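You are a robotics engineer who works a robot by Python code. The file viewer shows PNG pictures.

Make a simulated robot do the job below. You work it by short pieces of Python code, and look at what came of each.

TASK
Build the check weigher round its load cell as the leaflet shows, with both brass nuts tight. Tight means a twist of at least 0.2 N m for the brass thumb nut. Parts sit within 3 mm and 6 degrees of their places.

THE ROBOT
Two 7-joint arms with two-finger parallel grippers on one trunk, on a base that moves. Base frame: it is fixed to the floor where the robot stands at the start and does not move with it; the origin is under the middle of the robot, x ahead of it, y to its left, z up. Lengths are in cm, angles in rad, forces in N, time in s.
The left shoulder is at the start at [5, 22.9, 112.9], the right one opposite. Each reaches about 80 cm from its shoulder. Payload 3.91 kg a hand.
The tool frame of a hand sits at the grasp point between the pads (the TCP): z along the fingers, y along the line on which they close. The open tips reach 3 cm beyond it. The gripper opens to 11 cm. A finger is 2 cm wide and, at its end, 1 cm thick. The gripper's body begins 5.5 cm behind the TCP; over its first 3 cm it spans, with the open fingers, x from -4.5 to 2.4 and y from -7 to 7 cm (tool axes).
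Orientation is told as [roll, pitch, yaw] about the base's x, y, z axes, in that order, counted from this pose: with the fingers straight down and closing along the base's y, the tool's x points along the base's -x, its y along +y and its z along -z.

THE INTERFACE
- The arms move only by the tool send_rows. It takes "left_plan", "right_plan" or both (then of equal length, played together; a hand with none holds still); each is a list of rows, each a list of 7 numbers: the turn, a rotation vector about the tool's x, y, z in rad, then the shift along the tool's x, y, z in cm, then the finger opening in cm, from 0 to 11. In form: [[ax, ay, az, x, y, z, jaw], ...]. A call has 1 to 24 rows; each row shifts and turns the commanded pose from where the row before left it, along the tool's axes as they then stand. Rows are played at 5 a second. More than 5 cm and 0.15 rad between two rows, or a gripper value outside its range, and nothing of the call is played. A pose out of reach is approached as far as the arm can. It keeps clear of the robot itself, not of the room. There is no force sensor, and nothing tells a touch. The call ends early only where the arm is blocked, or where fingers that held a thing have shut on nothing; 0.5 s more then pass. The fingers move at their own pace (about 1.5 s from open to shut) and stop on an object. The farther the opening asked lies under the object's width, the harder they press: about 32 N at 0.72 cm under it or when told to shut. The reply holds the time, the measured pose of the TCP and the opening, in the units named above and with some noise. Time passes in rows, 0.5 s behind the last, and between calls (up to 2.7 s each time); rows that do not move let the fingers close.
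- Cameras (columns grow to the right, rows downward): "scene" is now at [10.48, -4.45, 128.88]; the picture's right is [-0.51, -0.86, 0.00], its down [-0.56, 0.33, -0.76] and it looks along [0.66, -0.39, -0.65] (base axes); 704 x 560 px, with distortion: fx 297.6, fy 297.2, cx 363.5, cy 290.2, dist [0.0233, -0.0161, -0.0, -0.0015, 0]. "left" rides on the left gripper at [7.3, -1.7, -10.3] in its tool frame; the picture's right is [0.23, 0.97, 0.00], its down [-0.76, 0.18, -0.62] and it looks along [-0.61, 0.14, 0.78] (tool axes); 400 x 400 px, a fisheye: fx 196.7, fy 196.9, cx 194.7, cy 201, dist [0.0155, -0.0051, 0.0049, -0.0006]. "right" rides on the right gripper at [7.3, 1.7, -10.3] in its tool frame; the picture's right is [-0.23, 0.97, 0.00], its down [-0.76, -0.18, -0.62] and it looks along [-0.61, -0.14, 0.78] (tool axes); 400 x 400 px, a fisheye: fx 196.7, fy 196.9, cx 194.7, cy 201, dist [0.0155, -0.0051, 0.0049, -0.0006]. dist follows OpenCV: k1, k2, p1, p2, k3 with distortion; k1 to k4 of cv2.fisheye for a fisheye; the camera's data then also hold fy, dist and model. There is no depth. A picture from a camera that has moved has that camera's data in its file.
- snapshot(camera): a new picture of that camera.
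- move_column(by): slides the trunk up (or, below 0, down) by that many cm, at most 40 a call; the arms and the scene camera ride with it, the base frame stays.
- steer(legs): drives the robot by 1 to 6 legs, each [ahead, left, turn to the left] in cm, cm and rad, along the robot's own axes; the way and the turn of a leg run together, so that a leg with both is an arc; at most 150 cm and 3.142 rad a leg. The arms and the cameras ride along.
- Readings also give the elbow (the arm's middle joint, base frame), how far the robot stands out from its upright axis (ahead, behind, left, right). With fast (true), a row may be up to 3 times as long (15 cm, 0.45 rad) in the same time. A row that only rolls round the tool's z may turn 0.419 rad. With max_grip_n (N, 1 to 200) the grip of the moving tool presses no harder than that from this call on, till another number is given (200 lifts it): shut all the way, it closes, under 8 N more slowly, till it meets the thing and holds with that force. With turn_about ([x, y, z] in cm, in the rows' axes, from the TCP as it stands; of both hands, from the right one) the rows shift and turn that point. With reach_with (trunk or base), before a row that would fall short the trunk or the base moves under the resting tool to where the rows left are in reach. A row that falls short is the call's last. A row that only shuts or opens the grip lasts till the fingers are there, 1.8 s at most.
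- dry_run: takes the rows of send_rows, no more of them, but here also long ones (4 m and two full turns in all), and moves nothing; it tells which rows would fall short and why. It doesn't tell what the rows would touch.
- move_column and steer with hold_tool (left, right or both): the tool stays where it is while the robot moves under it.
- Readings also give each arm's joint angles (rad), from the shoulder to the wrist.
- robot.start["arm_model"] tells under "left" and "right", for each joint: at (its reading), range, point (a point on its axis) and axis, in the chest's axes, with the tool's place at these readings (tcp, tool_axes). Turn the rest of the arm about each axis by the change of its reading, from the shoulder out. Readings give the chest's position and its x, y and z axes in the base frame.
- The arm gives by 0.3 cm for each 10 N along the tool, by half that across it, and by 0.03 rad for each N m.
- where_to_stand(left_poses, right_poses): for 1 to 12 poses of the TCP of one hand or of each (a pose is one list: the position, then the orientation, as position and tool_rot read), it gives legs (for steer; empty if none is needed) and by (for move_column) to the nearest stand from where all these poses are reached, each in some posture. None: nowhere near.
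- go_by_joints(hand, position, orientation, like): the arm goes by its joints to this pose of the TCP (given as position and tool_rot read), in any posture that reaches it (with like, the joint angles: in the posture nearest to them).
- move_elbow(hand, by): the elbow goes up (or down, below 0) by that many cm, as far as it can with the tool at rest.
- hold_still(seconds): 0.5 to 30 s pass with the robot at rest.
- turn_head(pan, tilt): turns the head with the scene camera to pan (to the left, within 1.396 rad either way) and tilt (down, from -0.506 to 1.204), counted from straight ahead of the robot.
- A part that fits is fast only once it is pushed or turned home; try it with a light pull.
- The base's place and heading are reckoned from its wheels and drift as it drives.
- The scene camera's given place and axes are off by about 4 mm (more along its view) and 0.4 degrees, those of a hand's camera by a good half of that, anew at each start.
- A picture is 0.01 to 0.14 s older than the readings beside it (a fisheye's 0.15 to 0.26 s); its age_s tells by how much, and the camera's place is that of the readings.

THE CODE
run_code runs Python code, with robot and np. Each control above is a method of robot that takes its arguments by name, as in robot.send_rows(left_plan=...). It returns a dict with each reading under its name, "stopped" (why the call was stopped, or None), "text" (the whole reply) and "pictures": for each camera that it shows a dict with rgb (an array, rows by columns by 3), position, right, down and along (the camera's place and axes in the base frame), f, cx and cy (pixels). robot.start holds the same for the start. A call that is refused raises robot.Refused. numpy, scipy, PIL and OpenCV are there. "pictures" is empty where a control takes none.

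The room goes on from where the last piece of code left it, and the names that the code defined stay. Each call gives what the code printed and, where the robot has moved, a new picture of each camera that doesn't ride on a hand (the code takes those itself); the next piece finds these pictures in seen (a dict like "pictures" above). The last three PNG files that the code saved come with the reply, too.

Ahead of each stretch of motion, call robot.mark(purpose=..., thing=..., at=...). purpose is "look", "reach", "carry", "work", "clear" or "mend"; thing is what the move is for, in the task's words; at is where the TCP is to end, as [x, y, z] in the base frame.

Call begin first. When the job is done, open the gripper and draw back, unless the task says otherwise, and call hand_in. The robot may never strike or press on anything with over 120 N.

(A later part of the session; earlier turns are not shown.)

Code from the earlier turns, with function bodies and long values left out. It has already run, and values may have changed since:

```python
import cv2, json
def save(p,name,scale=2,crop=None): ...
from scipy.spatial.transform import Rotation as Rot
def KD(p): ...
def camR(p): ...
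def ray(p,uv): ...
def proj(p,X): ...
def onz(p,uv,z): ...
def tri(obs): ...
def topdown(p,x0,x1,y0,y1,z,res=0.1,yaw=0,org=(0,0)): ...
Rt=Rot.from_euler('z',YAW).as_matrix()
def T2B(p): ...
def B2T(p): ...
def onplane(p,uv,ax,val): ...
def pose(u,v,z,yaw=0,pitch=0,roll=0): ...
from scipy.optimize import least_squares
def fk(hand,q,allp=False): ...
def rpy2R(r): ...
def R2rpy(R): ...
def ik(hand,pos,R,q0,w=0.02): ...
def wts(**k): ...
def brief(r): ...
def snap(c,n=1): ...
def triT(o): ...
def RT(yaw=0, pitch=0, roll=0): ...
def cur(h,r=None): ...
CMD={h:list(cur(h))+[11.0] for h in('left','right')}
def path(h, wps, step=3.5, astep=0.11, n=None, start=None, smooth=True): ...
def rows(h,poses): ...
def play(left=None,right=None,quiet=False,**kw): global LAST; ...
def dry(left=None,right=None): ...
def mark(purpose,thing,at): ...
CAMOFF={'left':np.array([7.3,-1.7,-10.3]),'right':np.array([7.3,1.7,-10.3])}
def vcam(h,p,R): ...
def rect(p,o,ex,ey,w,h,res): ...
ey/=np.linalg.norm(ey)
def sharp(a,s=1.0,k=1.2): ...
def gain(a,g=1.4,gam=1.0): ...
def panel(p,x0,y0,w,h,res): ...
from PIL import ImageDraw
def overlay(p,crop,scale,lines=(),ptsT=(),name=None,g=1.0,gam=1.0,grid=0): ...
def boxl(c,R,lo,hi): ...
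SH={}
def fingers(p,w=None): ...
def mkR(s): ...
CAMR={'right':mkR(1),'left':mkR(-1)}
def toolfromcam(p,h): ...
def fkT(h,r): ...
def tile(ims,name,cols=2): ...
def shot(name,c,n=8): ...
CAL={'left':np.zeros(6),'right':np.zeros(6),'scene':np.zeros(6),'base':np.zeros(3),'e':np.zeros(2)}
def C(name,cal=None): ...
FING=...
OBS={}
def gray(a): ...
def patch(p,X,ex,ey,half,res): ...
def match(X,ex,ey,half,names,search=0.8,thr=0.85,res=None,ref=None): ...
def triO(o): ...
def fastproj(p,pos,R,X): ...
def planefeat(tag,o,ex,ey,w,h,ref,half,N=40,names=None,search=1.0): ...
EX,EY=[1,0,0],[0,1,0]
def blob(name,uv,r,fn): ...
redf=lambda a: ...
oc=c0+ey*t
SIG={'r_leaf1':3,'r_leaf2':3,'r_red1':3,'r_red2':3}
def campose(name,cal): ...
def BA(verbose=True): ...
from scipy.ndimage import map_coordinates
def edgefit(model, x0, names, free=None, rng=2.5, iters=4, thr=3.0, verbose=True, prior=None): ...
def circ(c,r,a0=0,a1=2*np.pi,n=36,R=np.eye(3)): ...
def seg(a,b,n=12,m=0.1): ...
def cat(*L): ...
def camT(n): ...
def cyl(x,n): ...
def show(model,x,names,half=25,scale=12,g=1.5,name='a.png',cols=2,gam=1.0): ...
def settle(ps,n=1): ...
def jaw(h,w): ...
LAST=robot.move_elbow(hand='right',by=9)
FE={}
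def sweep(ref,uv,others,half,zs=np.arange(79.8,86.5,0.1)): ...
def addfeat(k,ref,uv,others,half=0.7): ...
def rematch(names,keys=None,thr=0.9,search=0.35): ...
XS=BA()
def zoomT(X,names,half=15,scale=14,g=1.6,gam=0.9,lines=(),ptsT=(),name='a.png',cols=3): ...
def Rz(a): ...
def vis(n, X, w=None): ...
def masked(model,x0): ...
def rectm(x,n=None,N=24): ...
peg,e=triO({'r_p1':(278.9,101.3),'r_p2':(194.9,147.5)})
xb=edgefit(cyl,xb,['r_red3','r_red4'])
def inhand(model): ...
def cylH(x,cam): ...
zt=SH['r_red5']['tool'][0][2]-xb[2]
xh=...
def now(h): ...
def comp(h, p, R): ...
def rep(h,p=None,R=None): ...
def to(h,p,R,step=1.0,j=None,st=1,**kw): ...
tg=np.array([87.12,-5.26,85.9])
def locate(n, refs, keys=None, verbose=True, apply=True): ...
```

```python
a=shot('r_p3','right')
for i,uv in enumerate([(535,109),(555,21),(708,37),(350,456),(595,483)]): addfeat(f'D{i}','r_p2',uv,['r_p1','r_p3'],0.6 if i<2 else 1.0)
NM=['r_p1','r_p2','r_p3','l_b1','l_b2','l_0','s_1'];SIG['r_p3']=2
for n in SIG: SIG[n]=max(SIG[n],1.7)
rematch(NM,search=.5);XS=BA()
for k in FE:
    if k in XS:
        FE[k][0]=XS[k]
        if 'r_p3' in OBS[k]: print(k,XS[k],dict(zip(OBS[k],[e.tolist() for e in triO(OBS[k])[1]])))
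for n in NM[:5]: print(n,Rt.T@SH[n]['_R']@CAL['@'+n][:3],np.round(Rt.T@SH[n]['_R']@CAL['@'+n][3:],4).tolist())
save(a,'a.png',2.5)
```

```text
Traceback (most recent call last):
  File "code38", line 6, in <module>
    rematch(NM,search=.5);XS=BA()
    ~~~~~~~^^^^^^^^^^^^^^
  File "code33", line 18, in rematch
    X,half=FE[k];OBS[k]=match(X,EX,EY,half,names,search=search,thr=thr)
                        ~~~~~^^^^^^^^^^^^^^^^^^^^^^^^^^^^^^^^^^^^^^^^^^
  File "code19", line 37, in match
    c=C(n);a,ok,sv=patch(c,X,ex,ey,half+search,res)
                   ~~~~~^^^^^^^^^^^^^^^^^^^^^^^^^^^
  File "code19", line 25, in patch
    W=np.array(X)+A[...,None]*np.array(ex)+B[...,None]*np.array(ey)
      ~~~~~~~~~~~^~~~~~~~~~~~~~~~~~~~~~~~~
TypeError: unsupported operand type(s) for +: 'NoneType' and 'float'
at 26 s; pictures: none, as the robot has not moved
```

```python
FE={k:v for k,v in FE.items() if v[0] is not None}
rematch(NM,search=.5);XS=BA()
for k in FE:
    if k in XS:
        FE[k][0]=XS[k]
        if 'r_p3' in OBS[k]: print(k,XS[k],dict(zip(OBS[k],[e.tolist() for e in triO(OBS[k])[1]])))
for n in NM[:5]: print(n,Rt.T@SH[n]['_R']@CAL['@'+n][:3],np.round(Rt.T@SH[n]['_R']@CAL['@'+n][3:],4).tolist())
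save(a,'a.png',2.5)
```

```text
left [0.3099, -0.3393, -0.5647, 0.0005, 0.0013, 0.0008] sd [0.038, 0.0421, 0.0763, 0.0024, 0.0017, 0.0014]
right [0.126, 0.0526, 0.0155, 0.0017, 0.0014, -0.0008] sd [0.0268, 0.0304, 0.07, 0.0012, 0.0013, 0.001]
scene [0.3398, 0.1045, -1.162, -0.0059, 0.0001, -0.0023] sd [0.1056, 0.0838, 0.0719, 0.0011, 0.0014, 0.0009]
base [-0.3027, 0.0971, 0.0016] sd [0.0793, 0.0937, 0.0012]
e [0.1017, -0.0232] sd [0.0238, 0.0157]
left offset in tool [ 0.67  0.16 -0.23]
right offset in tool [-0.08  0.11 -0.02]
{'l_0': (38, 0.21), 'l_b1': (13, 0.17), 'l_b2': (11, 0.13), 'r_leaf1': (26, 0.03), 'r_leaf2': (25, 0.04), 'r_p1': (12, 0.12), 'r_p2': (11, 0.2), 'r_p3': (12, 0.19), 'r_red1': (13, 0.07), 'r_red3': (7, 0.05), 'r_start': (22, 0.05), 's_1': (65, 0.13), 's_start': (30, 0.14)}
fing [[0.1, -0.4], [0.3, -0.3], [0.2, 0.1], [-0.4, -0.6], [-0.3, 0.5], [0.3, 0.6], [0.1, 0.2], [-0.0, 0.0], [-0.1, 0.2], [0.3, -0.2], [-0.2, 0.1]]
A0 [72.74  0.86 81.26] {'r_p1': [-0.1, -0.0], 'r_p3': [-0.0, -0.2], 'r_p2': [-0.1, -0.2], 'l_b2': [0.1, -0.0], 'l_b1': [-0.1, 0.1], 'l_0': [-0.2, -0.0]}
A1 [78.23  0.37 81.33] {'r_p3': [-0.2, -0.2], 'r_p2': [0.1, -0.1], 'l_b2': [0.2, -0.2], 'l_b1': [-0.1, -0.0], 'l_0': [0.0, -0.2]}
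A2 [77.67 -4.19 81.29] {'r_p1': [-0.1, 0.4], 'r_p3': [0.3, 0.6], 'r_p2': [0.2, 0.5], 'l_b1': [-0.0, -0.0], 'l_b2': [-0.1, -0.1], 's_1': [-0.3, 0.0], 'l_0': [0.3, -0.2]}
A3 [72.19 -3.51 81.26] {'r_p1': [-0.1, 0.2], 'r_p3': [0.0, 0.2], 'r_p2': [-0.0, 0.2], 'l_b1': [-0.1, 0.0], 'l_b2': [-0.1, -0.1], 'l_0': [0.1, 0.0]}
A4 [71.82 -6.17 81.28] {'r_p1': [-0.2, -0.1], 'r_p2': [0.1, -0.3], 'r_p3': [0.1, -0.4], 'l_b1': [-0.0, 0.1], 'l_b2': [-0.1, 0.5], 's_1': [0.3, -0.4], 'l_0': [-0.2, 0.1]}
A5 [77.34 -6.67 81.29] {'r_p1': [0.3, -0.2], 'r_p3': [0.1, 0.2], 'r_p2': [0.0, 0.2], 's_1': [0.1, -0.0], 'l_0': [0.2, -0.2]}
A7 [ 71.28 -10.37  81.27] {'r_p1': [-0.3, -0.1], 'r_p2': [0.0, 0.2], 'r_p3': [0.2, 0.2], 'l_b2': [-0.2, -0.0], 'l_0': [0.0, 0.1]}
A12 [ 81.88 -10.27  81.14] {'r_p1': [0.2, -0.4], 'r_p3': [-0.6, -0.5], 'r_p2': [-0.6, -0.4], 'l_0': [-0.6, 0.4]}
A13 [ 93.95 -11.24  79.4 ] {'r_p3': [-0.7, 0.2], 'r_p2': [0.7, -0.2]}
D0 [87.44  4.98 77.41] {'r_p3': [0.1, 0.0], 'r_p2': [-0.1, -0.0]}
D3 [ 81.7  -10.35  81.16] {'r_p1': [0.2, -0.5], 'r_p3': [-0.6, -0.5], 'r_p2': [-0.7, -0.5], 'l_0': [-0.6, 0.4]}
D4 [92.01 -8.77 83.11] {'r_p3': [0.7, 0.3], 'l_0': [0.1, -0.2]}
r_p1 [-0.01  0.02  0.03] [0.0003, -0.0003, -0.0003]
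r_p2 [-0.02  0.05  0.03] [0.0007, 0.0004, 0.0006]
r_p3 [-0.05 -0.09 -0.1 ] [0.0, 0.0007, -0.0017]
l_b1 [ 0.01 -0.01 -0.01] [-0.0007, -0.0005, -0.0002]
l_b2 [ 0.05 -0.03 -0.08] [-0.0003, -0.0013, -0.0004]
at 26 s; pictures: a.png
```

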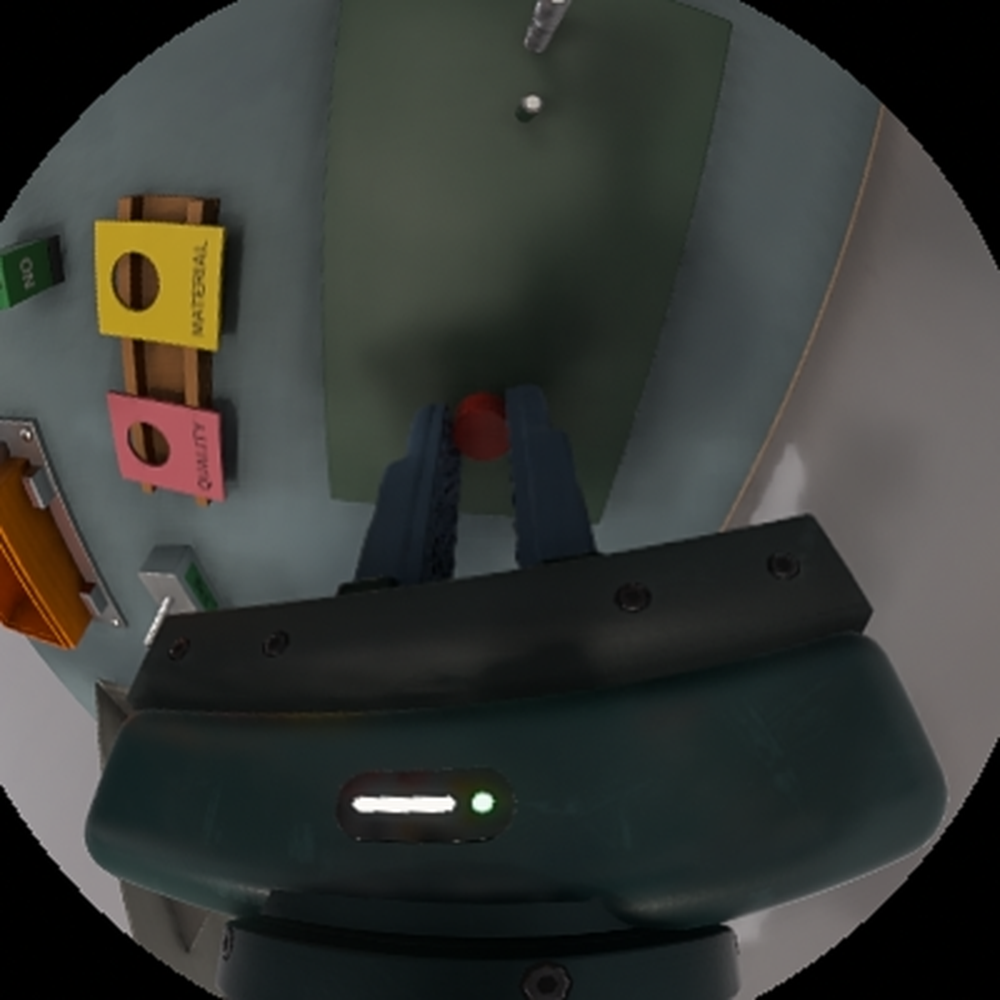

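```python
for k in('A12','A13','D0','D3','D4','C1','D1','D2'): OBS.pop(k,None);FE.pop(k,None)
XS=BA(False)
from scipy.ndimage import spline_filter
def coef(n):
    p=SH[n]
    if '_c' not in p: p['_c']=[spline_filter(p['rgb'][...,k].astype(float),3) for k in range(3)]
    return p['_c']
def findedges(n,X,Tn,rr,thr=3.0):
    c=SH[n];pos,R=campose(n,CAL);uv=fastproj(c,pos,R,T2B(X));t=fastproj(c,pos,R,T2B(X+1e-3*Tn))-uv;t/=np.linalg.norm(t,axis=1)[:,None];nr=np.c_[-t[:,1],t[:,0]]
    s=np.arange(-rr-0.5,rr+0.51,0.1);Q=uv[:,None]+s[None,:,None]*nr[:,None]
    I=np.mean([np.stack([map_coordinates(coef(n)[k],[Q[...,1]+o*t[:,1:],Q[...,0]+o*t[:,:1]],order=3,mode='mirror',prefilter=False) for k in range(3)],-1) for o in(-.5,.5)],0)
    Gd=np.linalg.norm(I[:,10:]-I[:,:-10],axis=-1);ss=s[5:-5];j=Gd.argmax(1);ok=(Gd.max(1)>thr)&(j>0)&(j<len(ss)-1)
    return ok,nr,uv+ss[j][:,None]*nr
G={}   # name -> params
MOD={} # name -> model(x,cam) -> pts,tangents[,mask]
def rectS(x,cam,N=24,tol=0.03):
    X,T=rectm(x,None,N);nrm=np.c_[-T[:,1],T[:,0],0*T[:,0]];d=cam-X
    return X,T,(d*nrm).sum(1)<tol*d[:,2]
def full(m):
    return m if len(m)==3 else (m[0],m[1],np.ones(len(m[0]),bool))
def label(x,cam):
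    u,v,z,a,hu,hv,ou,r=x;return cat(rectm(x,None,10),circ(Rz(a)@[ou,0,0]+[u,v,z],r,n=20))
def joint(shots,free={},pts=(),fixed=(),rng=2.0,iters=3,verbose=True,sp=0.08,sr=0.002,hide=None):
    # shots: {shot:[object names]}, free: {object:[indices]}, pts: [(fn(G),shot,uv,sigma)]
    fs=[n for n in shots if n not in fixed];fk_=[(k,list(range(len(G[k]))) if v=='all' else list(v)) for k,v in free.items()]
    def un(y):
        cal=dict(CAL);g=dict(G);i=0
        for n in fs: cal['@'+n]=y[i:i+6];i+=6
        for k,ix in fk_: g[k]=np.array(G[k],float);g[k][ix]=y[i:i+len(ix)];i+=len(ix)
        return cal,g
    sig=np.tile(np.r_[[sp]*3,[sr]*3],len(fs))
    for it in range(iters):
        y0=np.concatenate([CAL.get('@'+n,np.zeros(6)) for n in fs]+[np.array(G[k],float)[ix] for k,ix in fk_]);data=[]
        for n,ks in shots.items():
            cm=camT(n)
            for k in ks:
                X,T,mk=full(MOD[k](np.array(G[k],float),cm));mk=mk&vis(n,X)
                if hide: mk=mk&~hide(n,k,X)
                if mk.sum()==0: continue
                ok,nr,tg=findedges(n,X[mk],T[mk],rng if it<iters-1 else min(rng,1.0));ii=np.where(mk)[0][ok];data.append((n,k,cm,ii,nr[ok],tg[ok]))
        def f(y,ret=False):
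            cal,g=un(y);cp={n:campose(n,cal) for n in shots}
            out=[((fastproj(SH[n],*cp[n],T2B(MOD[k](np.array(g[k],float),cm)[0][ii]))-tg)*nr).sum(1)/0.4 for n,k,cm,ii,nr,tg in data]
            po=[(fastproj(SH[n],*cp[n],T2B(fn(g))[None])[0]-uv)/sg for fn,n,uv,sg in pts]
            if ret: return out,po
            return np.concatenate(out+po+[y[:len(sig)]/sig,0.1*(y-y0)[len(sig):]])
        s=least_squares(f,y0,loss='soft_l1',x_scale='jac');cal,g=un(s.x);CAL.update(cal);G.update(g)
    if verbose:
        out,po=f(s.x,True)
        print({f'{d[0]}/{d[1]}':(len(o),round(float(np.median(abs(o)))*.4,2)) for d,o in zip(data,out) if len(o)})
        if pts: print('pts',[np.round(o*p[3],1).tolist() for o,p in zip(po,pts)])
        for k,ix in fk_: print(k,np.round(G[k],3).tolist())
        print({n:np.round(Rt.T@SH[n]['_R']@CAL['@'+n][:3],2).tolist() for n in fs})
def toolT(n):
    h=SH[n]['cam'];pos,R=campose(n,CAL);Rm=CAMR[h]@cv2.Rodrigues(CAL[h][3:])[0];off=CAMOFF[h]+CAMR[h]@CAL[h][:3];Rr=Rt.T@R@Rm.T
    return B2T(pos)-Rr@off,Rr
def see(keys,names,half=25,scale=12,g=1.5,gam=1.0,name='a.png',cols=2,at=None,ptsT=()):
    ims=[]
    for n in names:
        Xs=[]
        for k in keys:
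            X,T,mk=full(MOD[k](np.array(G[k],float),camT(n)));Xs.append(X[mk&vis(n,X)])
        uv=proj(C(n),T2B(np.vstack(Xs)));u,v=(((uv.min(0)+uv.max(0))/2) if at is None else proj(C(n),T2B(at))).astype(int);crop=(u-half,v-half,u+half,v+half)
        im=overlay(C(n),crop,scale,g=g,gam=gam,grid=10,ptsT=ptsT);d=ImageDraw.Draw(im);d.text((im.width-60,im.height-14),n)
        for a,b in(uv+.5-crop[:2])*scale: d.ellipse([a-1,b-1,a+1,b+1],fill=(0,255,255))
        ims.append(im)
    tile(ims,name,min(cols,len(ims)))
MOD['plate']=rectS;G['plate']=[87.05,-0.8,81.4,0.01,5.48,9.45]
MOD['yel']=label;G['yel']=[75.2,-1.62,81.3,-0.11,2.8,2.22,-0.8,1.15]
MOD['pink']=label;G['pink']=[74.3,-8.55,81.3,-0.11,2.8,2.2,-0.8,1.15]
G['peg']=peg.copy()
ob=['plate','yel','pink']
PT=[(lambda g:g['peg'],'r_p1',(278.9,101.3),.2),(lambda g:g['peg'],'r_p2',(194.9,147.5),.2)]
joint({n:ob for n in['r_p1','r_p2','r_p3','l_b1','l_b2']},{k:'all' for k in ob+['peg']},PT)
Pp,R=toolT('r_p3');print('tool',Pp,R2rpy(R).tolist(),'stop axis',Pp+R@[0.18,0.04,2.97],'peg',G['peg'],'cmd',CMD['right'][0])
see(ob,['r_p1','r_p3'],130,2.8)
```

```text
{'r_p1/plate': (43, 0.12), 'r_p1/yel': (60, 0.1), 'r_p1/pink': (60, 0.12), 'r_p2/plate': (57, 0.22), 'r_p2/yel': (60, 0.1), 'r_p2/pink': (60, 0.1), 'r_p3/plate': (48, 0.23), 'r_p3/yel': (60, 0.1), 'r_p3/pink': (60, 0.1), 'l_b1/plate': (23, 0.14), 'l_b1/yel': (60, 0.1), 'l_b1/pink': (44, 0.1), 'l_b2/plate': (17, 0.53), 'l_b2/yel': (60, 0.19), 'l_b2/pink': (60, 0.11)}
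pts [[0.0, 0.0], [-0.0, -0.0]]
plate [87.053, -0.708, 81.494, 0.007, 5.429, 9.391]
yel [75.2, -1.638, 81.342, -0.13, 2.74, 2.189, -0.85, 1.112]
pink [74.302, -8.513, 81.37, -0.131, 2.731, 2.181, -0.863, 1.113]
peg [87.027, -5.028, 82.243]
{'r_p1': [0.01, 0.06, -0.11], 'r_p2': [-0.04, 0.02, 0.03], 'r_p3': [-0.05, -0.06, -0.03], 'l_b1': [-0.0, 0.01, 0.04], 'l_b2': [0.1, -0.01, 0.06]}
tool [87.13 -5.16 86.1 ] [0.005477983913700246, -0.0009189291673146194, -1.203034413693067] stop axis [87.12 -4.97 83.13] peg [87.03 -5.03 82.24] cmd [87.25 -5.21 86.03]
at 26 s; pictures: a.png
```

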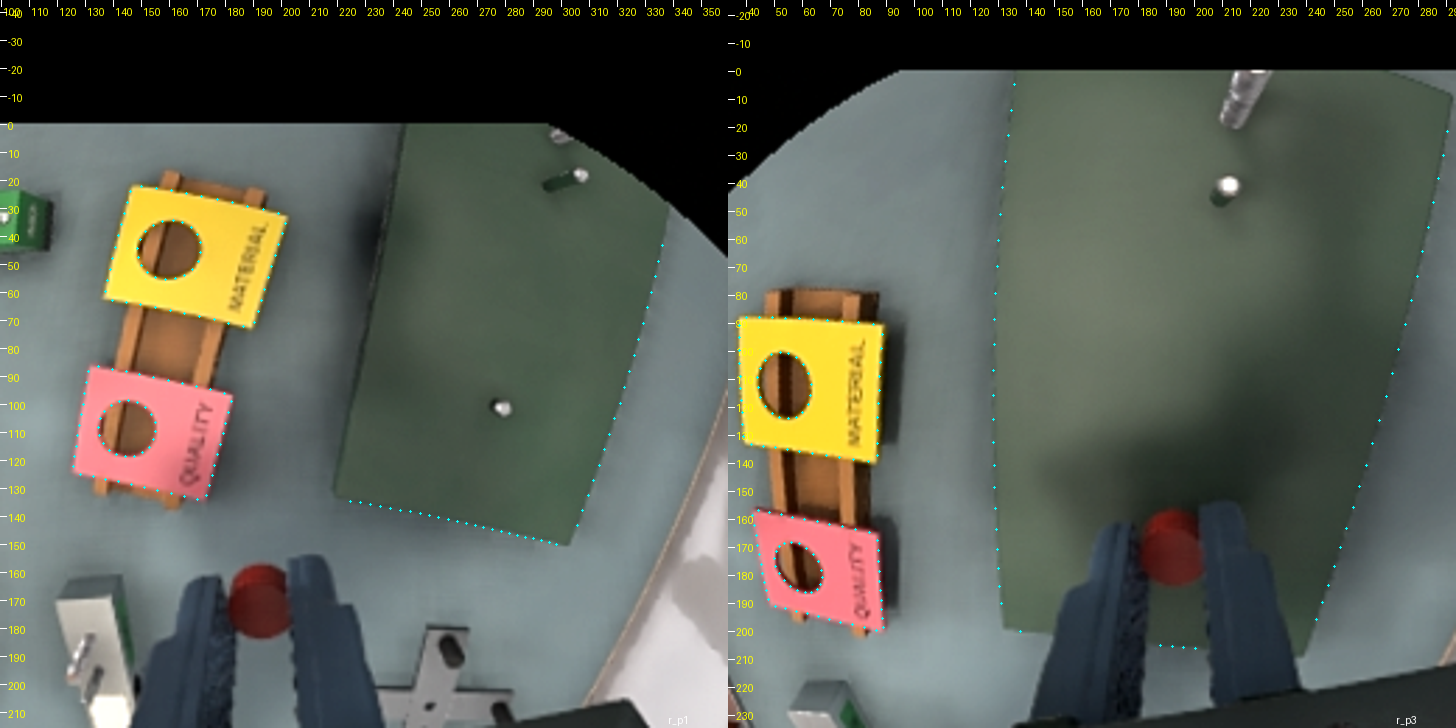

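```python
def rel(h,ds,step=0.4,j=None,st=1,R=None,**kw):
    p=np.array(CMD[h][0]);w=[]
    for d in ds: p=p+d;w.append((p.copy(),R,j))
    play(**{h:settle(path(h,w,step=step),st)},quiet=True,**kw);return est(h)
def est(h):
    a,A=now(h);b=cur(h)[0];c=fkT(h,LAST)[0];m=(a+b+c)/3
    print(h,'cam',a,'tcp',b,'fk',c,'cmd',CMD[h][0],'mean-cmd',m-CMD[h][0],'rerr',np.round(Rot.from_matrix(A@CMD[h][1].T).as_rotvec(),4).tolist(),'w',LAST[h+'_width']);return m
rel('right',[[-0.08,-0.07,-0.5],[0,0,-1.1]],step=0.3)
a=shot('r_p4','right');joint({'r_p4':ob});print(toolT('r_p4')[0])
xh=edgefit(inhand(cylH),xh,['r_p4'],free=[0,1,3,4])
tile([overlay(C(n),(165,135,225,195),11,g=1.8,gam=.8,grid=10) for n in('r_p3','r_p4')],'a.png')
```

```text
right cam [87.05 -5.   84.77] tcp [87.04 -5.08 84.93] fk [86.99 -5.02 84.81] cmd [87.17 -5.28 84.43] mean-cmd [-0.14  0.24  0.41] rerr [0.0029, -0.0053, 0.0026] w 1.7
{'r_p4/plate': (47, 0.18), 'r_p4/yel': (60, 0.11), 'r_p4/pink': (60, 0.12)}
{'r_p4': [0.07, -0.12, 0.06]}
[87.08 -5.13 84.83]
fit [0.173, 0.037, 1.96, 0.874, 2.997] n 45 med 0.2
at 28 s; pictures: scene, a.png
```

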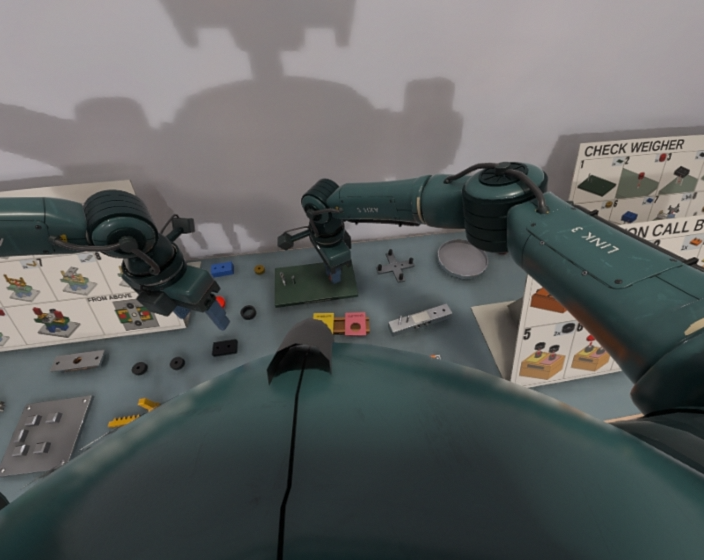

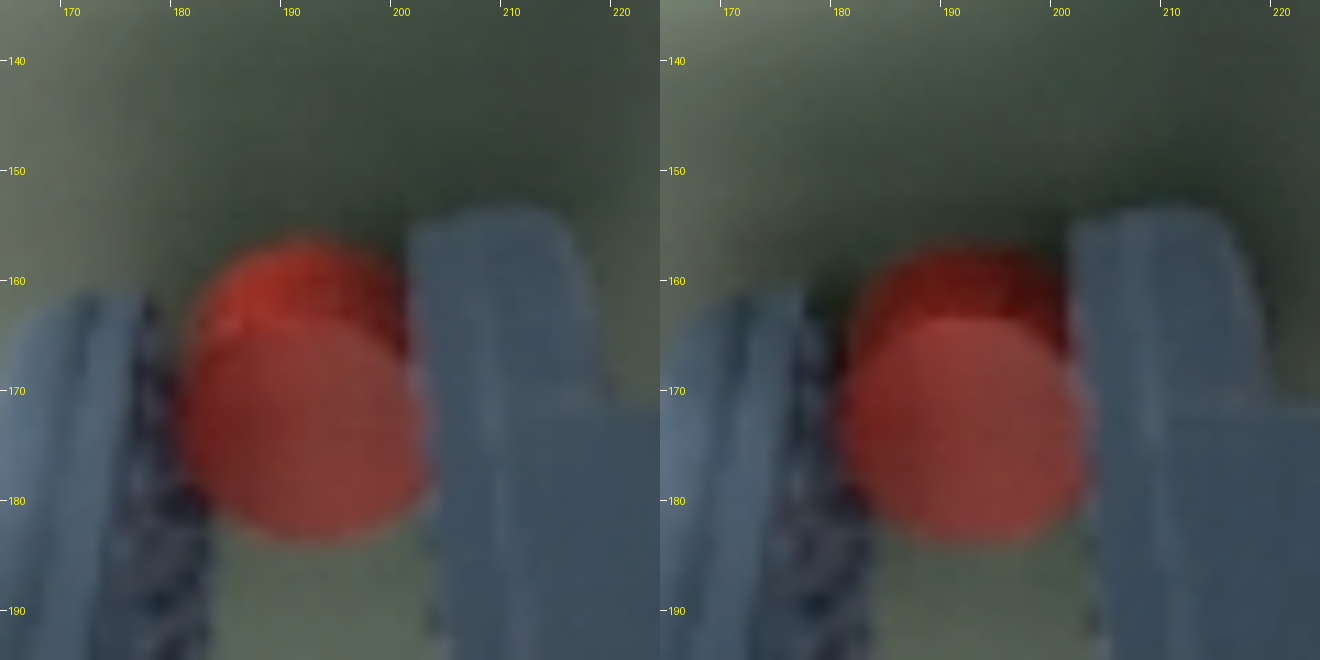

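```python
mark('work','red stop',[87.1,-5.2,84.45])
rel('right',[[0,0.03,-0.5]],step=0.25)
a=shot('r_p5','right');joint({'r_p5':ob});print(toolT('r_p5')[0],B2T(LAST['right_elbow']),LAST['right_joint angles'],B2T(LAST['chest position']))
xh=edgefit(inhand(cylH),xh,['r_p5'],free=[0,1,3,4])
s=shot('s_6','scene');b=shot('l_b2c','left')
tile([overlay(C(n),(165,135,225,195),11,g=1.8,gam=.8,grid=10) for n in('r_p4','r_p5')]+[overlay(s,(305,245,365,305),11,g=1.8,gam=.8,grid=10),overlay(s,(480,120,700,400),2.4,g=1.2,grid=20)],'a.png')
```

```text
right cam [87.06 -5.05 84.79] tcp [87.05 -5.06 84.93] fk [87.04 -5.05 84.77] cmd [87.17 -5.25 83.93] mean-cmd [-0.12  0.19  0.9 ] rerr [0.0002, -0.0033, 0.0023] w 1.7
{'r_p5/plate': (47, 0.21), 'r_p5/yel': (60, 0.1), 'r_p5/pink': (60, 0.1)}
{'r_p5': [0.04, -0.05, 0.05]}
[87.09 -5.1  84.84] [ 68.24 -25.96 114.77] [1.318, 0.012, -1.848, 0.878, -1.595, 1.197, -1.033] [ 33.25  -4.24 122.94]
fit [0.176, 0.029, 1.96, 0.875, 2.98] n 45 med 0.15
at 29 s; pictures: scene, a.png
```

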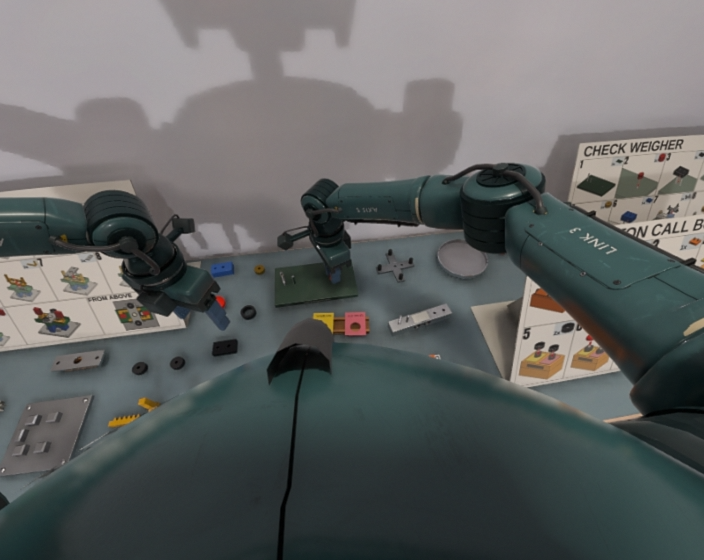

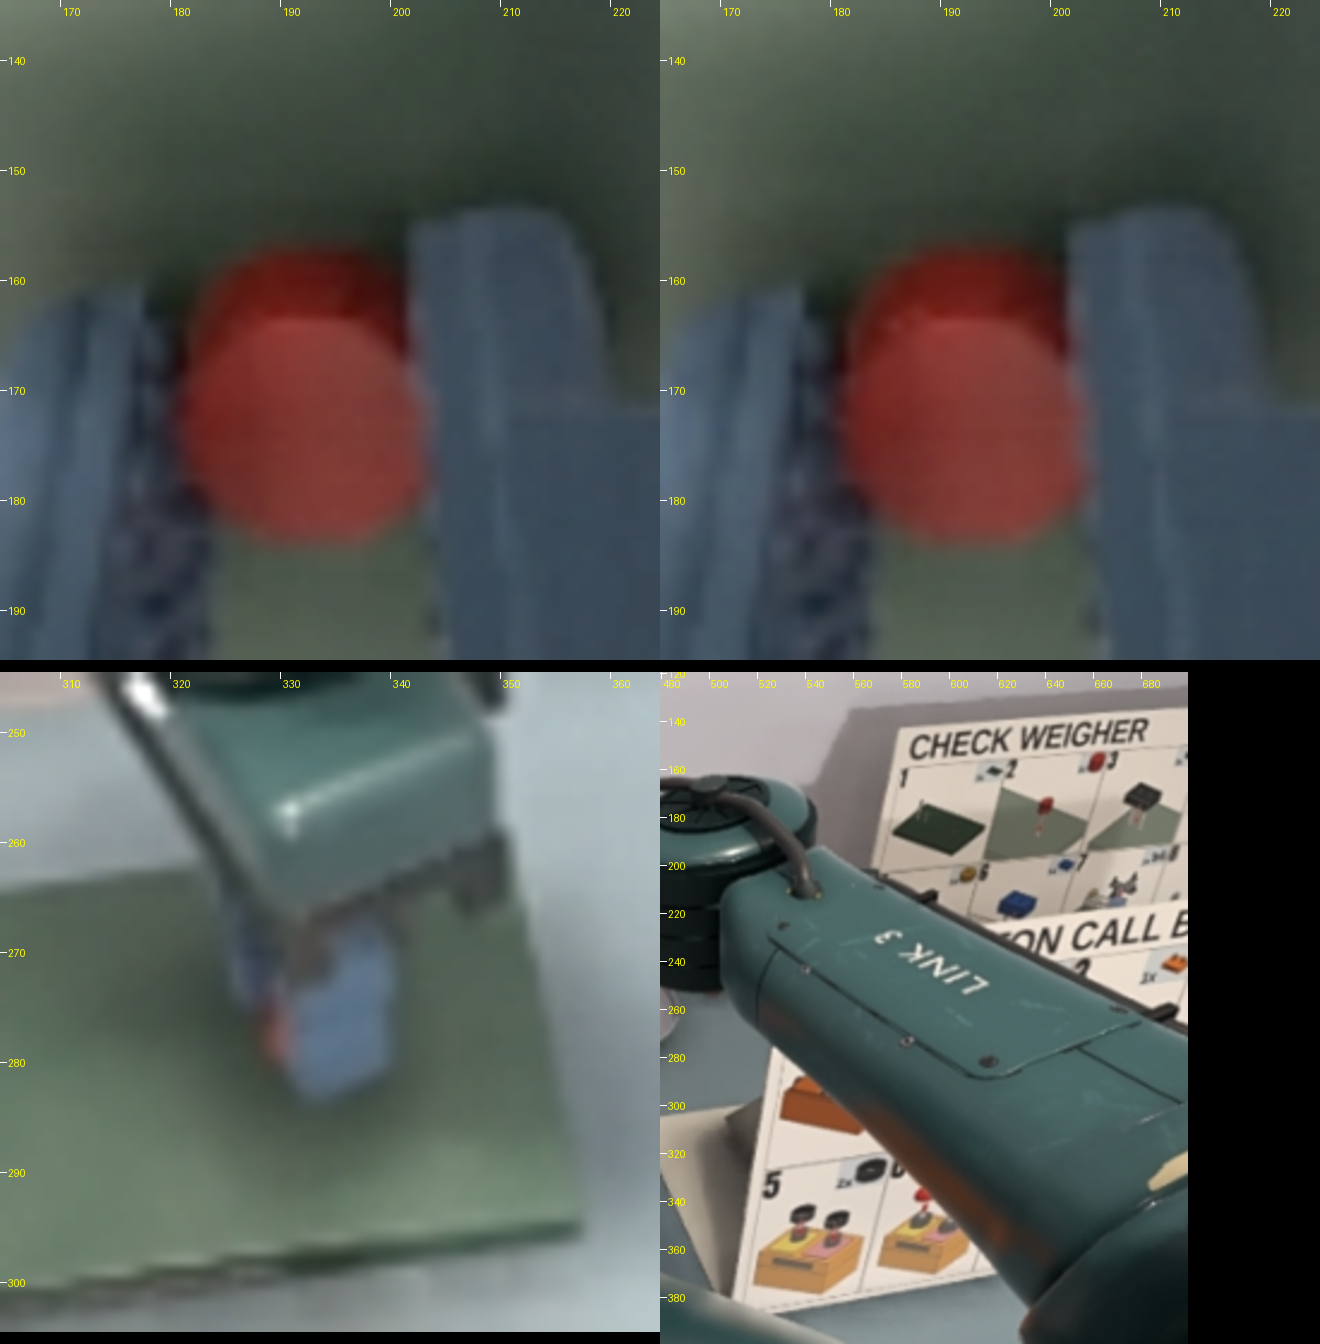

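```python
def vline(u,v,z0,z1): return np.array([[u,v,z0],[u,v,z1]])
ims=[]
for n,X in[('r_p1',[87,3.9,82.5]),('r_p2',[87,3.9,82.5]),('r_p5',[87,3.9,82.5]),('l_b1',[87,5,82.5]),('l_b2',[87,5,82.5]),('l_b2',[81.6,8.6,81.5]),('r_p1',[81.7,-10.1,81.5]),('s_start',[81.6,8.6,81.5]),('s_1',[81.6,8.6,81.5])]:
    c=C(n);u,v=proj(c,T2B(X)).round().astype(int);im=overlay(c,(u-16,v-14,u+16,v+14),15,g=1.9,gam=.85,grid=5);ImageDraw.Draw(im).text((400,400),n);ims.append(im)
tile(ims,'a.png',3)
```

```text
at 29 s; pictures: a.png
```

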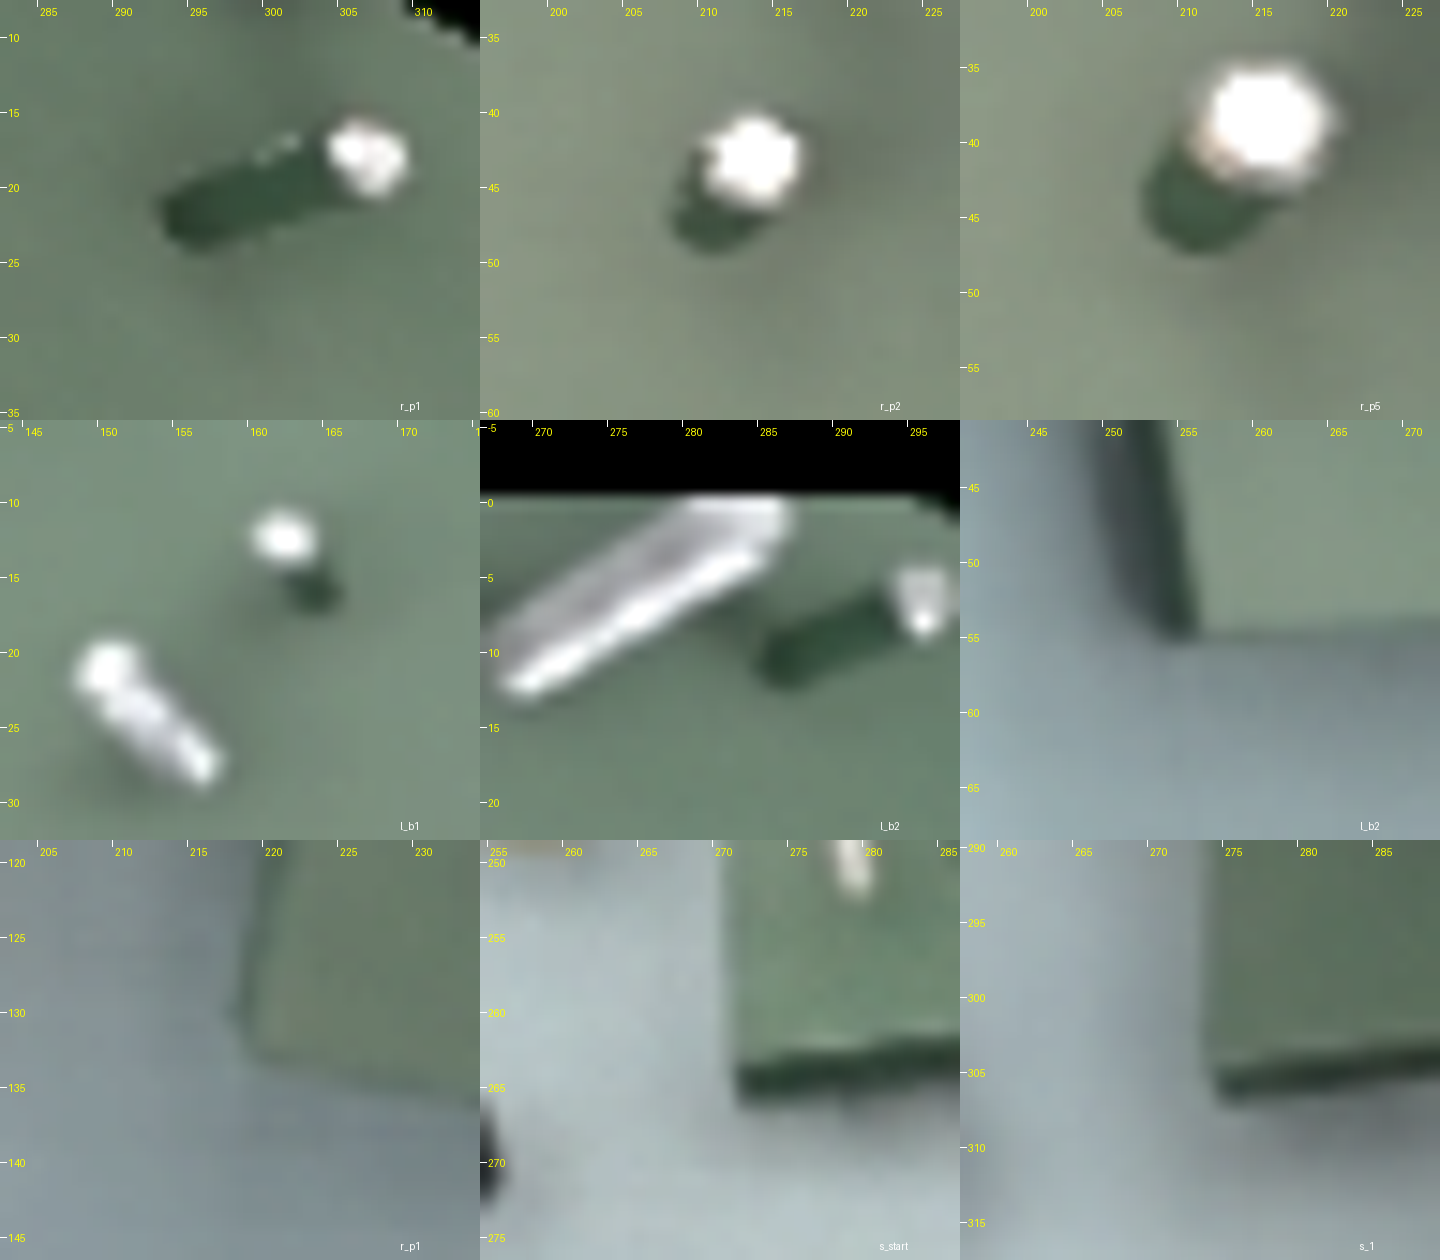

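```python
PO={'pinb':{'r_p1':(295.6,21.9),'r_p2':(211.1,46.6),'r_p5':(211.4,43.8),'l_b1':(164.2,15.5),'l_b2':(286.9,10.3)},
'pint':{'r_p1':(306.9,18.0),'r_p2':(213.6,43.1),'r_p5':(215.4,38.9),'l_b1':(162.4,12.3),'l_b2':(296.1,6.5)},
'cFL':{'l_b2':(256.5,54.7),'s_1':(274.3,304.6),'s_start':(271.3,263.5)},
'peg':{'r_p1':(278.9,101.3),'r_p2':(194.9,147.5)}}
for k,v in PO.items(): print(k,triO(v))
```

```text
pinb (array([87.04,  4.07, 81.65]), [array([0.4, 0.2]), array([ 0.7, -0.3]), array([ 0.5, -0.1]), array([0.5, 0. ]), array([0.1, 0.5])])
pint (array([87.01,  4.09, 83.97]), [array([0.1, 0.2]), array([ 0.5, -0.4]), array([-0.2, -0.3]), array([ 0.2, -0.3]), array([-0.2,  0.4])])
cFL (array([81.6 ,  8.62, 81.22]), [array([-0.3,  0.1]), array([-0.1,  0.1]), array([ 0.2, -0.1])])
peg (array([87.03, -5.03, 82.24]), [array([0., 0.]), array([-0., -0.])])
at 29 s; pictures: none, as the robot has not moved
```

```python
import copy,time
for n,p in SH.items(): p.setdefault('K0',(p['f'],p['fy'],p['cx'],p['cy'],np.array(p['dist'])))
def withK(p,k):
    f,fy,cx,cy,D=p.setdefault('K0',(p['f'],p['fy'],p['cx'],p['cy'],np.array(p['dist'])));D=D.copy();D[0]+=k[3]
    return {'f':f*(1+k[0]),'fy':fy*(1+k[0]),'cx':cx+k[1],'cy':cy+k[2],'dist':D,'model':p['model']}
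for c in('left','right','scene'): CAL.setdefault('K'+c,np.zeros(4))
def bigfit(shots,free,ksig=(1e-5,1e-3,1e-3,1e-5),iters=2,rng=1.5,skip=(),apply=True):
    keys=[k for k in OBS if len(OBS[k])>1 and k not in skip];pn=sorted({n for k in keys for n in OBS[k]});names=sorted(set(pn)|set(shots))
    idx={n:np.array([i for i,k in enumerate(keys) if n in OBS[k]]) for n in pn};uvs={n:np.array([OBS[keys[i]][n] for i in idx[n]],float) for n in pn}
    blocks=[('left',np.r_[[.25]*3,[.004]*3]),('right',np.r_[[.25]*3,[.004]*3]),('scene',np.r_[.4,.4,.7,[.007]*3]),('base',np.r_[.5,.5,.01]),('e',np.r_[.1,.05])]+[('K'+c,np.array(ksig)) for c in('left','right','scene')]+[('@'+n,np.r_[[.07]*3,[.002]*3]) for n in names]
    fk_=[(k,list(range(len(G[k]))) if v=='all' else list(v)) for k,v in free.items()]
    sig=np.concatenate([b[1] for b in blocks]);off={};i=0
    for k,s_ in blocks: off[k]=np.arange(i,i+len(s_));i+=len(s_)
    for k,ix in fk_: off['G'+k]=np.arange(i,i+len(ix));i+=len(ix)
    nX=i;X=np.array([T2B(triO(OBS[k])[0]) for k in keys])
    def un(y):
        cal=dict(CAL);g=dict(G)
        for k,_ in blocks: cal[k]=y[off[k]]
        for k,ix in fk_: g[k]=np.array(G[k],float);g[k][ix]=y[off['G'+k]]
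        return cal,g,y[nX:].reshape(-1,3)
    for it in range(iters):
        y0=np.concatenate([CAL.get(k,np.zeros(len(s_))) for k,s_ in blocks]+[np.array(G[k],float)[ix] for k,ix in fk_]+[X.ravel()]);data=[]
        for n,ks in shots.items():
            cm=camT(n)
            for k in ks:
                Y,T,mk=full(MOD[k](np.array(G[k],float),cm));mk=mk&vis(n,Y)
                if mk.sum()==0: continue
                ok,nr,tg=findedges(n,Y[mk],T[mk],rng if it<iters-1 else 1.0);data.append((n,k,cm,np.where(mk)[0][ok],nr[ok],tg[ok]))
        def f(y,ret=False):
            cal,g,X=un(y);cp={n:campose(n,cal) for n in names};K={n:withK(SH[n],cal['K'+SH[n]['cam']]) for n in set(names)|{q[0] for q in FING}}
            out=[((fastproj(K[n],*cp[n],T2B(MOD[k](np.array(g[k],float),cm)[0][ii]))-tg)*nr).sum(1)/0.45 for n,k,cm,ii,nr,tg in data]
            po=[(fastproj(K[n],*cp[n],X[idx[n]])-uvs[n]).ravel()/.25 for n in pn]
            c0={k:v for k,v in cal.items() if k[0]!='@'}
            fr=[(fastproj(K[n],*campose(n,c0),T2B(SH[n]['tool'][0]+SH[n]['tool'][1]@[sx*(1+cal['e'][1]),sy*(SH[n]['w']/2+cal['e'][0]),3])[None])[0]-uv)/.5 for n,sx,sy,uv in FING]
            if ret: return out,po,fr
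            return np.concatenate(out+po+fr+[y[:len(sig)]/sig,0.1*(y-y0)[len(sig):]])
        m=len(f(y0));Sp=np.zeros((m,len(y0)),bool);r=0
        dep=lambda n:np.concatenate([off[SH[n]['cam']],off['K'+SH[n]['cam']],off['base'],off.get('@'+n,off['e'])])
        for n,k,cm,ii,nr,tg in data:
            Sp[r:r+len(ii),dep(n)]=1
            if 'G'+k in off: Sp[r:r+len(ii),off['G'+k]]=1
            r+=len(ii)
        for n in pn:
            for i in idx[n]: Sp[r:r+2,dep(n)]=1;Sp[r:r+2,nX+3*i:nX+3*i+3]=1;r+=2
        for q in FING: Sp[r:r+2,dep(q[0])]=1;Sp[r:r+2,off['e']]=1;r+=2
        Sp[r:]=np.eye(len(y0),dtype=bool)
        from scipy.optimize._numdiff import approx_derivative,group_columns
        from scipy.sparse import csc_matrix
        Ss=csc_matrix(Sp);gr=group_columns(Ss);y=y0.copy()
        for k_ in range(6):
            r0=f(y);J=approx_derivative(f,y,method='2-point',abs_step=1e-6,f0=r0,sparsity=(Ss,gr)).toarray();w=1/(1+(r0/1.5)**2);w[r:]=1
            H=J.T@(J*w[:,None]);y=y-np.linalg.solve(H,J.T@(w*r0))
        cal,g,X=un(y);CAL.update(cal);G.update(g)
        for n,p in SH.items(): p.update(withK(p,CAL['K'+p['cam']]))
    sd=np.sqrt(np.diag(np.linalg.inv(H)));r0=f(y);print('cost',np.sum(2.25*np.log1p((r0[:r]/1.5)**2)),np.sum(r0[r:]**2))
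    for k in('left','right','scene','e','Kleft','Kright','Kscene'): print(k,np.round(CAL[k],4).tolist(),'sd',np.round(sd[off[k]],3).tolist())
    for h in('left','right'): print(h,'offset in tool',CAMR[h]@CAL[h][:3])
    for k,ix in fk_: print(k,np.round(G[k],3).tolist(),'sd',np.round(sd[off['G'+k]],2).tolist())
    return {k:B2T(x) for k,x in zip(keys,X)}
def boxS(x,cam,N=20):
    # u,v,ztop,yaw,hu,hv,height
    X,T=rectm(x,None,N);nrm=np.c_[-T[:,1],T[:,0],0*T[:,0]];d=cam-X;s=(d*nrm).sum(1);D=np.linalg.norm(d,axis=1)
    px=x[6]*s/D*(197 if cam[2]<128 or cam[0]>60 else 297)/D
    return np.vstack([X,X-[0,0,x[6]]]),np.vstack([T,T]),np.r_[(px<0.1)|(px>2.0),px>2.0]
MOD['plate']=boxS;G['plate']=list(G['plate'][:6])+[0.9]
OBS.update(PO);OBS.pop('black');OBS.pop('pink')
SHOTS={n:ob for n in['r_p1','r_p2','r_p3','r_p5','l_b1','l_b2','l_0','s_start']};SHOTS['s_1']=['plate','pink']
t0=time.time()
XS=bigfit(SHOTS,{k:'all' for k in ob});print({k:XS[k] for k in list(PO)+['red']},time.time()-t0)
BK=copy.deepcopy((CAL,G))
XS=bigfit(SHOTS,{k:'all' for k in ob},ksig=(.01,1.5,1.5,.01));print({k:XS[k] for k in list(PO)+['red']})
```

```text
cost 397.81084903847085 32.17962455957318
left [0.2589, -0.3271, -0.4486, 0.002, 0.0044, -0.0008] sd [0.034, 0.037, 0.068, 0.002, 0.001, 0.001]
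right [0.149, 0.0295, 0.1379, 0.0016, 0.0003, -0.0018] sd [0.027, 0.03, 0.065, 0.001, 0.001, 0.001]
scene [0.2381, 0.2327, -1.0141, -0.0044, 0.0016, -0.0023] sd [0.112, 0.13, 0.088, 0.002, 0.002, 0.002]
e [0.067, -0.0304] sd [0.022, 0.015]
Kleft [0.0, -0.0, -0.0, 0.0] sd [0.0, 0.001, 0.001, 0.0]
Kright [-0.0, 0.0, 0.0, -0.0] sd [0.0, 0.001, 0.001, 0.0]
Kscene [0.0, -0.0, -0.0, -0.0] sd [0.0, 0.001, 0.001, 0.0]
left offset in tool [ 0.58  0.13 -0.15]
right offset in tool [-0.14  0.12  0.09]
plate [87.086, -0.791, 81.251, 0.009, 5.478, 9.471, 1.121] sd [0.04, 0.04, 0.08, 0.0, 0.01, 0.01, 0.03]
yel [75.148, -1.723, 81.139, -0.129, 2.758, 2.207, -0.855, 1.116] sd [0.03, 0.04, 0.07, 0.0, 0.01, 0.01, 0.01, 0.01]
pink [74.247, -8.653, 81.166, -0.131, 2.757, 2.205, -0.873, 1.114] sd [0.03, 0.04, 0.07, 0.0, 0.01, 0.01, 0.01, 0.01]
{'pinb': array([87.03,  4.02, 81.44]), 'pint': array([87.03,  4.03, 83.78]), 'cFL': array([81.53,  8.59, 81.18]), 'peg': array([87.08, -5.14, 81.99]), 'red': array([ 50.55, -50.2 ,  80.41])} 2.732858896255493
cost 400.41703597416335 31.135384817459272
left [0.2421, -0.3505, -0.4572, 0.0015, 0.0026, -0.001] sd [0.039, 0.046, 0.096, 0.003, 0.003, 0.002]
right [0.1588, 0.0179, 0.1318, 0.0009, 0.0012, -0.0017] sd [0.031, 0.035, 0.084, 0.002, 0.003, 0.001]
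scene [0.1519, 0.2609, -1.1703, -0.0031, 0.0013, -0.0025] sd [0.16, 0.155, 0.271, 0.003, 0.002, 0.002]
e [0.0721, -0.0292] sd [0.023, 0.015]
Kleft [-0.0008, -0.4868, -0.2062, -0.0001] sd [0.003, 0.681, 0.682, 0.002]
Kright [-0.0004, 0.2891, -0.0346, -0.0008] sd [0.003, 0.612, 0.488, 0.002]
Kscene [0.0033, -0.5345, -0.1929, -0.0028] sd [0.004, 0.796, 0.799, 0.002]
left offset in tool [ 0.6   0.11 -0.14]
right offset in tool [-0.13  0.13  0.09]
plate [87.084, -0.786, 81.257, 0.009, 5.478, 9.476, 1.127] sd [0.04, 0.04, 0.08, 0.0, 0.01, 0.02, 0.03]
yel [75.143, -1.714, 81.149, -0.129, 2.761, 2.208, -0.856, 1.117] sd [0.04, 0.04, 0.08, 0.0, 0.01, 0.01, 0.01, 0.01]
pink [74.244, -8.644, 81.181, -0.131, 2.759, 2.206, -0.875, 1.114] sd [0.03, 0.04, 0.08, 0.0, 0.01, 0.01, 0.01, 0.01]
{'pinb': array([87.03,  4.03, 81.45]), 'pint': array([87.03,  4.04, 83.79]), 'cFL': array([81.53,  8.6 , 81.17]), 'peg': array([87.08, -5.14, 82.  ]), 'red': array([ 50.55, -50.19,  80.43])}
at 29 s; pictures: none, as the robot has not moved
```

```python
CAL.update(BK[0]);G.update(BK[1])
for n,p in SH.items(): p.update(withK(p,np.zeros(4)))
def cylM(x,cam):
    u,v,zt,r,h=x[:5];d=cam-[u,v,0];a=np.arctan2(d[1],d[0])
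    return cat(circ([u,v,zt],r,n=24),circ([u,v,zt-h],r,a-1.0,a+1.0,10))
MOD['redA']=MOD['redB']=cylM;G['redA']=[50.55,-50.2,80.95,.89,1.0];G['redB']=[52.42,-57.3,81.0,.89,1.0]
nm=['r_red1','r_red3','r_red4','r_red5','s_1','r_start']
planefeat('calld',[oc[0],-36,106.2],[0,-1,0],ey,41,31,'r_red4',1.3,120,names=nm,search=.6)
SHOTS.update({'r_red1':['redA'],'r_start':['redA'],'r_red3':['redB'],'r_red4':['redB']});SHOTS['s_1']=['plate','pink','redA']
XS=bigfit(SHOTS,{k:'all' for k in ob+['redA','redB']});print({k:XS[k] for k in list(PO)+['red']})
zt=toolT('r_red5')[0][2]-G['redB'][2];print(toolT('r_red5')[0],zt)
xh=edgefit(inhand(cylH),[0.05,0,zt,.89,zt+1.03],['r_p5'],free=[0,1,3,4])
for n in('r_p3','r_p4','r_p5'):
    if n=='r_p4': joint({n:ob},verbose=False)
    Pp,R=toolT(n);print(n,Pp,'stop bottom',Pp+R@[xh[0],xh[1],xh[4]])
```

```text
calld 6
cost 453.10467875081065 38.96766392489661
left [0.261, -0.3276, -0.4542, 0.0019, 0.0041, -0.0004] sd [0.034, 0.037, 0.067, 0.002, 0.001, 0.001]
right [0.1512, 0.0387, 0.1262, 0.002, 0.0002, -0.0016] sd [0.027, 0.029, 0.064, 0.001, 0.001, 0.001]
scene [0.2035, 0.278, -1.0282, -0.0039, 0.0019, -0.0019] sd [0.11, 0.126, 0.084, 0.002, 0.002, 0.002]
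e [0.07, -0.0304] sd [0.022, 0.015]
Kleft [0.0, -0.0, -0.0, 0.0] sd [0.0, 0.001, 0.001, 0.0]
Kright [-0.0, 0.0, 0.0, -0.0] sd [0.0, 0.001, 0.001, 0.0]
Kscene [0.0, -0.0, -0.0, -0.0] sd [0.0, 0.001, 0.001, 0.0]
left offset in tool [ 0.58  0.13 -0.15]
right offset in tool [-0.14  0.12  0.07]
plate [87.084, -0.784, 81.271, 0.008, 5.474, 9.469, 1.13] sd [0.04, 0.04, 0.08, 0.0, 0.01, 0.01, 0.03]
yel [75.145, -1.711, 81.156, -0.129, 2.758, 2.206, -0.855, 1.116] sd [0.03, 0.04, 0.07, 0.0, 0.01, 0.01, 0.01, 0.01]
pink [74.242, -8.638, 81.181, -0.131, 2.756, 2.204, -0.874, 1.113] sd [0.03, 0.04, 0.07, 0.0, 0.01, 0.01, 0.01, 0.01]
redA [50.539, -50.159, 80.85, 0.885, 0.968] sd [0.04, 0.06, 0.1, 0.01, 0.04]
redB [52.452, -57.373, 80.927, 0.887, 1.03] sd [0.04, 0.1, 0.14, 0.01, 0.03]
{'pinb': array([87.03,  4.03, 81.45]), 'pint': array([87.03,  4.04, 83.8 ]), 'cFL': array([81.53,  8.6 , 81.2 ]), 'peg': array([87.07, -5.13, 82.01]), 'red': array([ 50.54, -50.14,  80.45])}
[ 52.56 -57.35  83.31] 2.3829167183937585
fit [-0.064, -0.028, 2.383, 0.898, 3.421] n 45 med 0.16
r_p3 [87.14 -5.15 86.1 ] stop bottom [87.16 -5.21 82.68]
r_p4 [87.09 -5.09 84.85] stop bottom [87.1  -5.16 81.43]
r_p5 [87.09 -5.09 84.83] stop bottom [87.1  -5.17 81.41]
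at 29 s; pictures: none, as the robot has not moved
```

```python
def segdist(a,b,c,d,n=30):
    A=a+np.linspace(0,1,n)[:,None]*(b-a);B=np.array(c)+np.linspace(0,1,n)[:,None]*(np.array(d)-c);return np.linalg.norm(A[:,None]-B[None],axis=-1).min()
def armclear(h='right',r=None):
    r=r or LAST;_,_,ps=fk(h,r[h+'_joint angles'],True);ps=B2T(ps@np.array(r['chest axes'])+r['chest position'])
    E=[([70.7,-35.5,106.2],[70.7,-77,106.2]),([70.7,-35.5,106.2],[56.7,-35.5,80])] if h=='right' else [([93.5,27.5,106.2],[93.5,69,106.2]),([93.5,27.5,106.2],[79.4,27.7,80])]
    return [round(min(segdist(ps[i],ps[j],*e) for e in E),1) for i,j in((1,3),(3,5))]
mark('clear','red stop',[80,-12,93])
p0=CMD['right'][0]+[-0.05,0.1,0.82];Rr=CMD['right'][1]
ps=[(p0,Rr,0.0),(p0,Rr,3.2)]+path('right',[(p0+[0,0,3.5],Rr,4.0)],step=1.8,start=(p0,Rr,3.2))
play(right=settle(ps));a=shot('r_p6','right')
play(right=settle(path('right',[([80,-12,93],RT(-2.4),5.5)],astep=0.14)));b=shot('r_c1','right');print(armclear())
save(a,'a.png',2.5);save(b,'b.png',2.5)
```

```text
right at [86.87 -5.09 88.35] err [-0.25  0.06  0.1 ] rerr [-0.001, -0.002, 0.004] w 3.98 elbow [ 68.93 -27.3  116.77] q [1.388, 0.056, -1.829, 0.991, -1.585, 1.246, -0.979] chest [ 33.56  -4.29 123.02]
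right at [ 80.05 -12.02  93.07] err [ 0.05 -0.02  0.07] rerr [0.001, -0.001, 0.006] w 5.51 elbow [ 67.69 -37.78 120.95] q [1.522, 0.414, -1.854, 1.593, -1.625, 1.269, 0.445] chest [ 33.56  -4.29 123.02]
[np.float64(15.2), np.float64(13.2)]
at 33 s; pictures: scene, a.png, b.png
```

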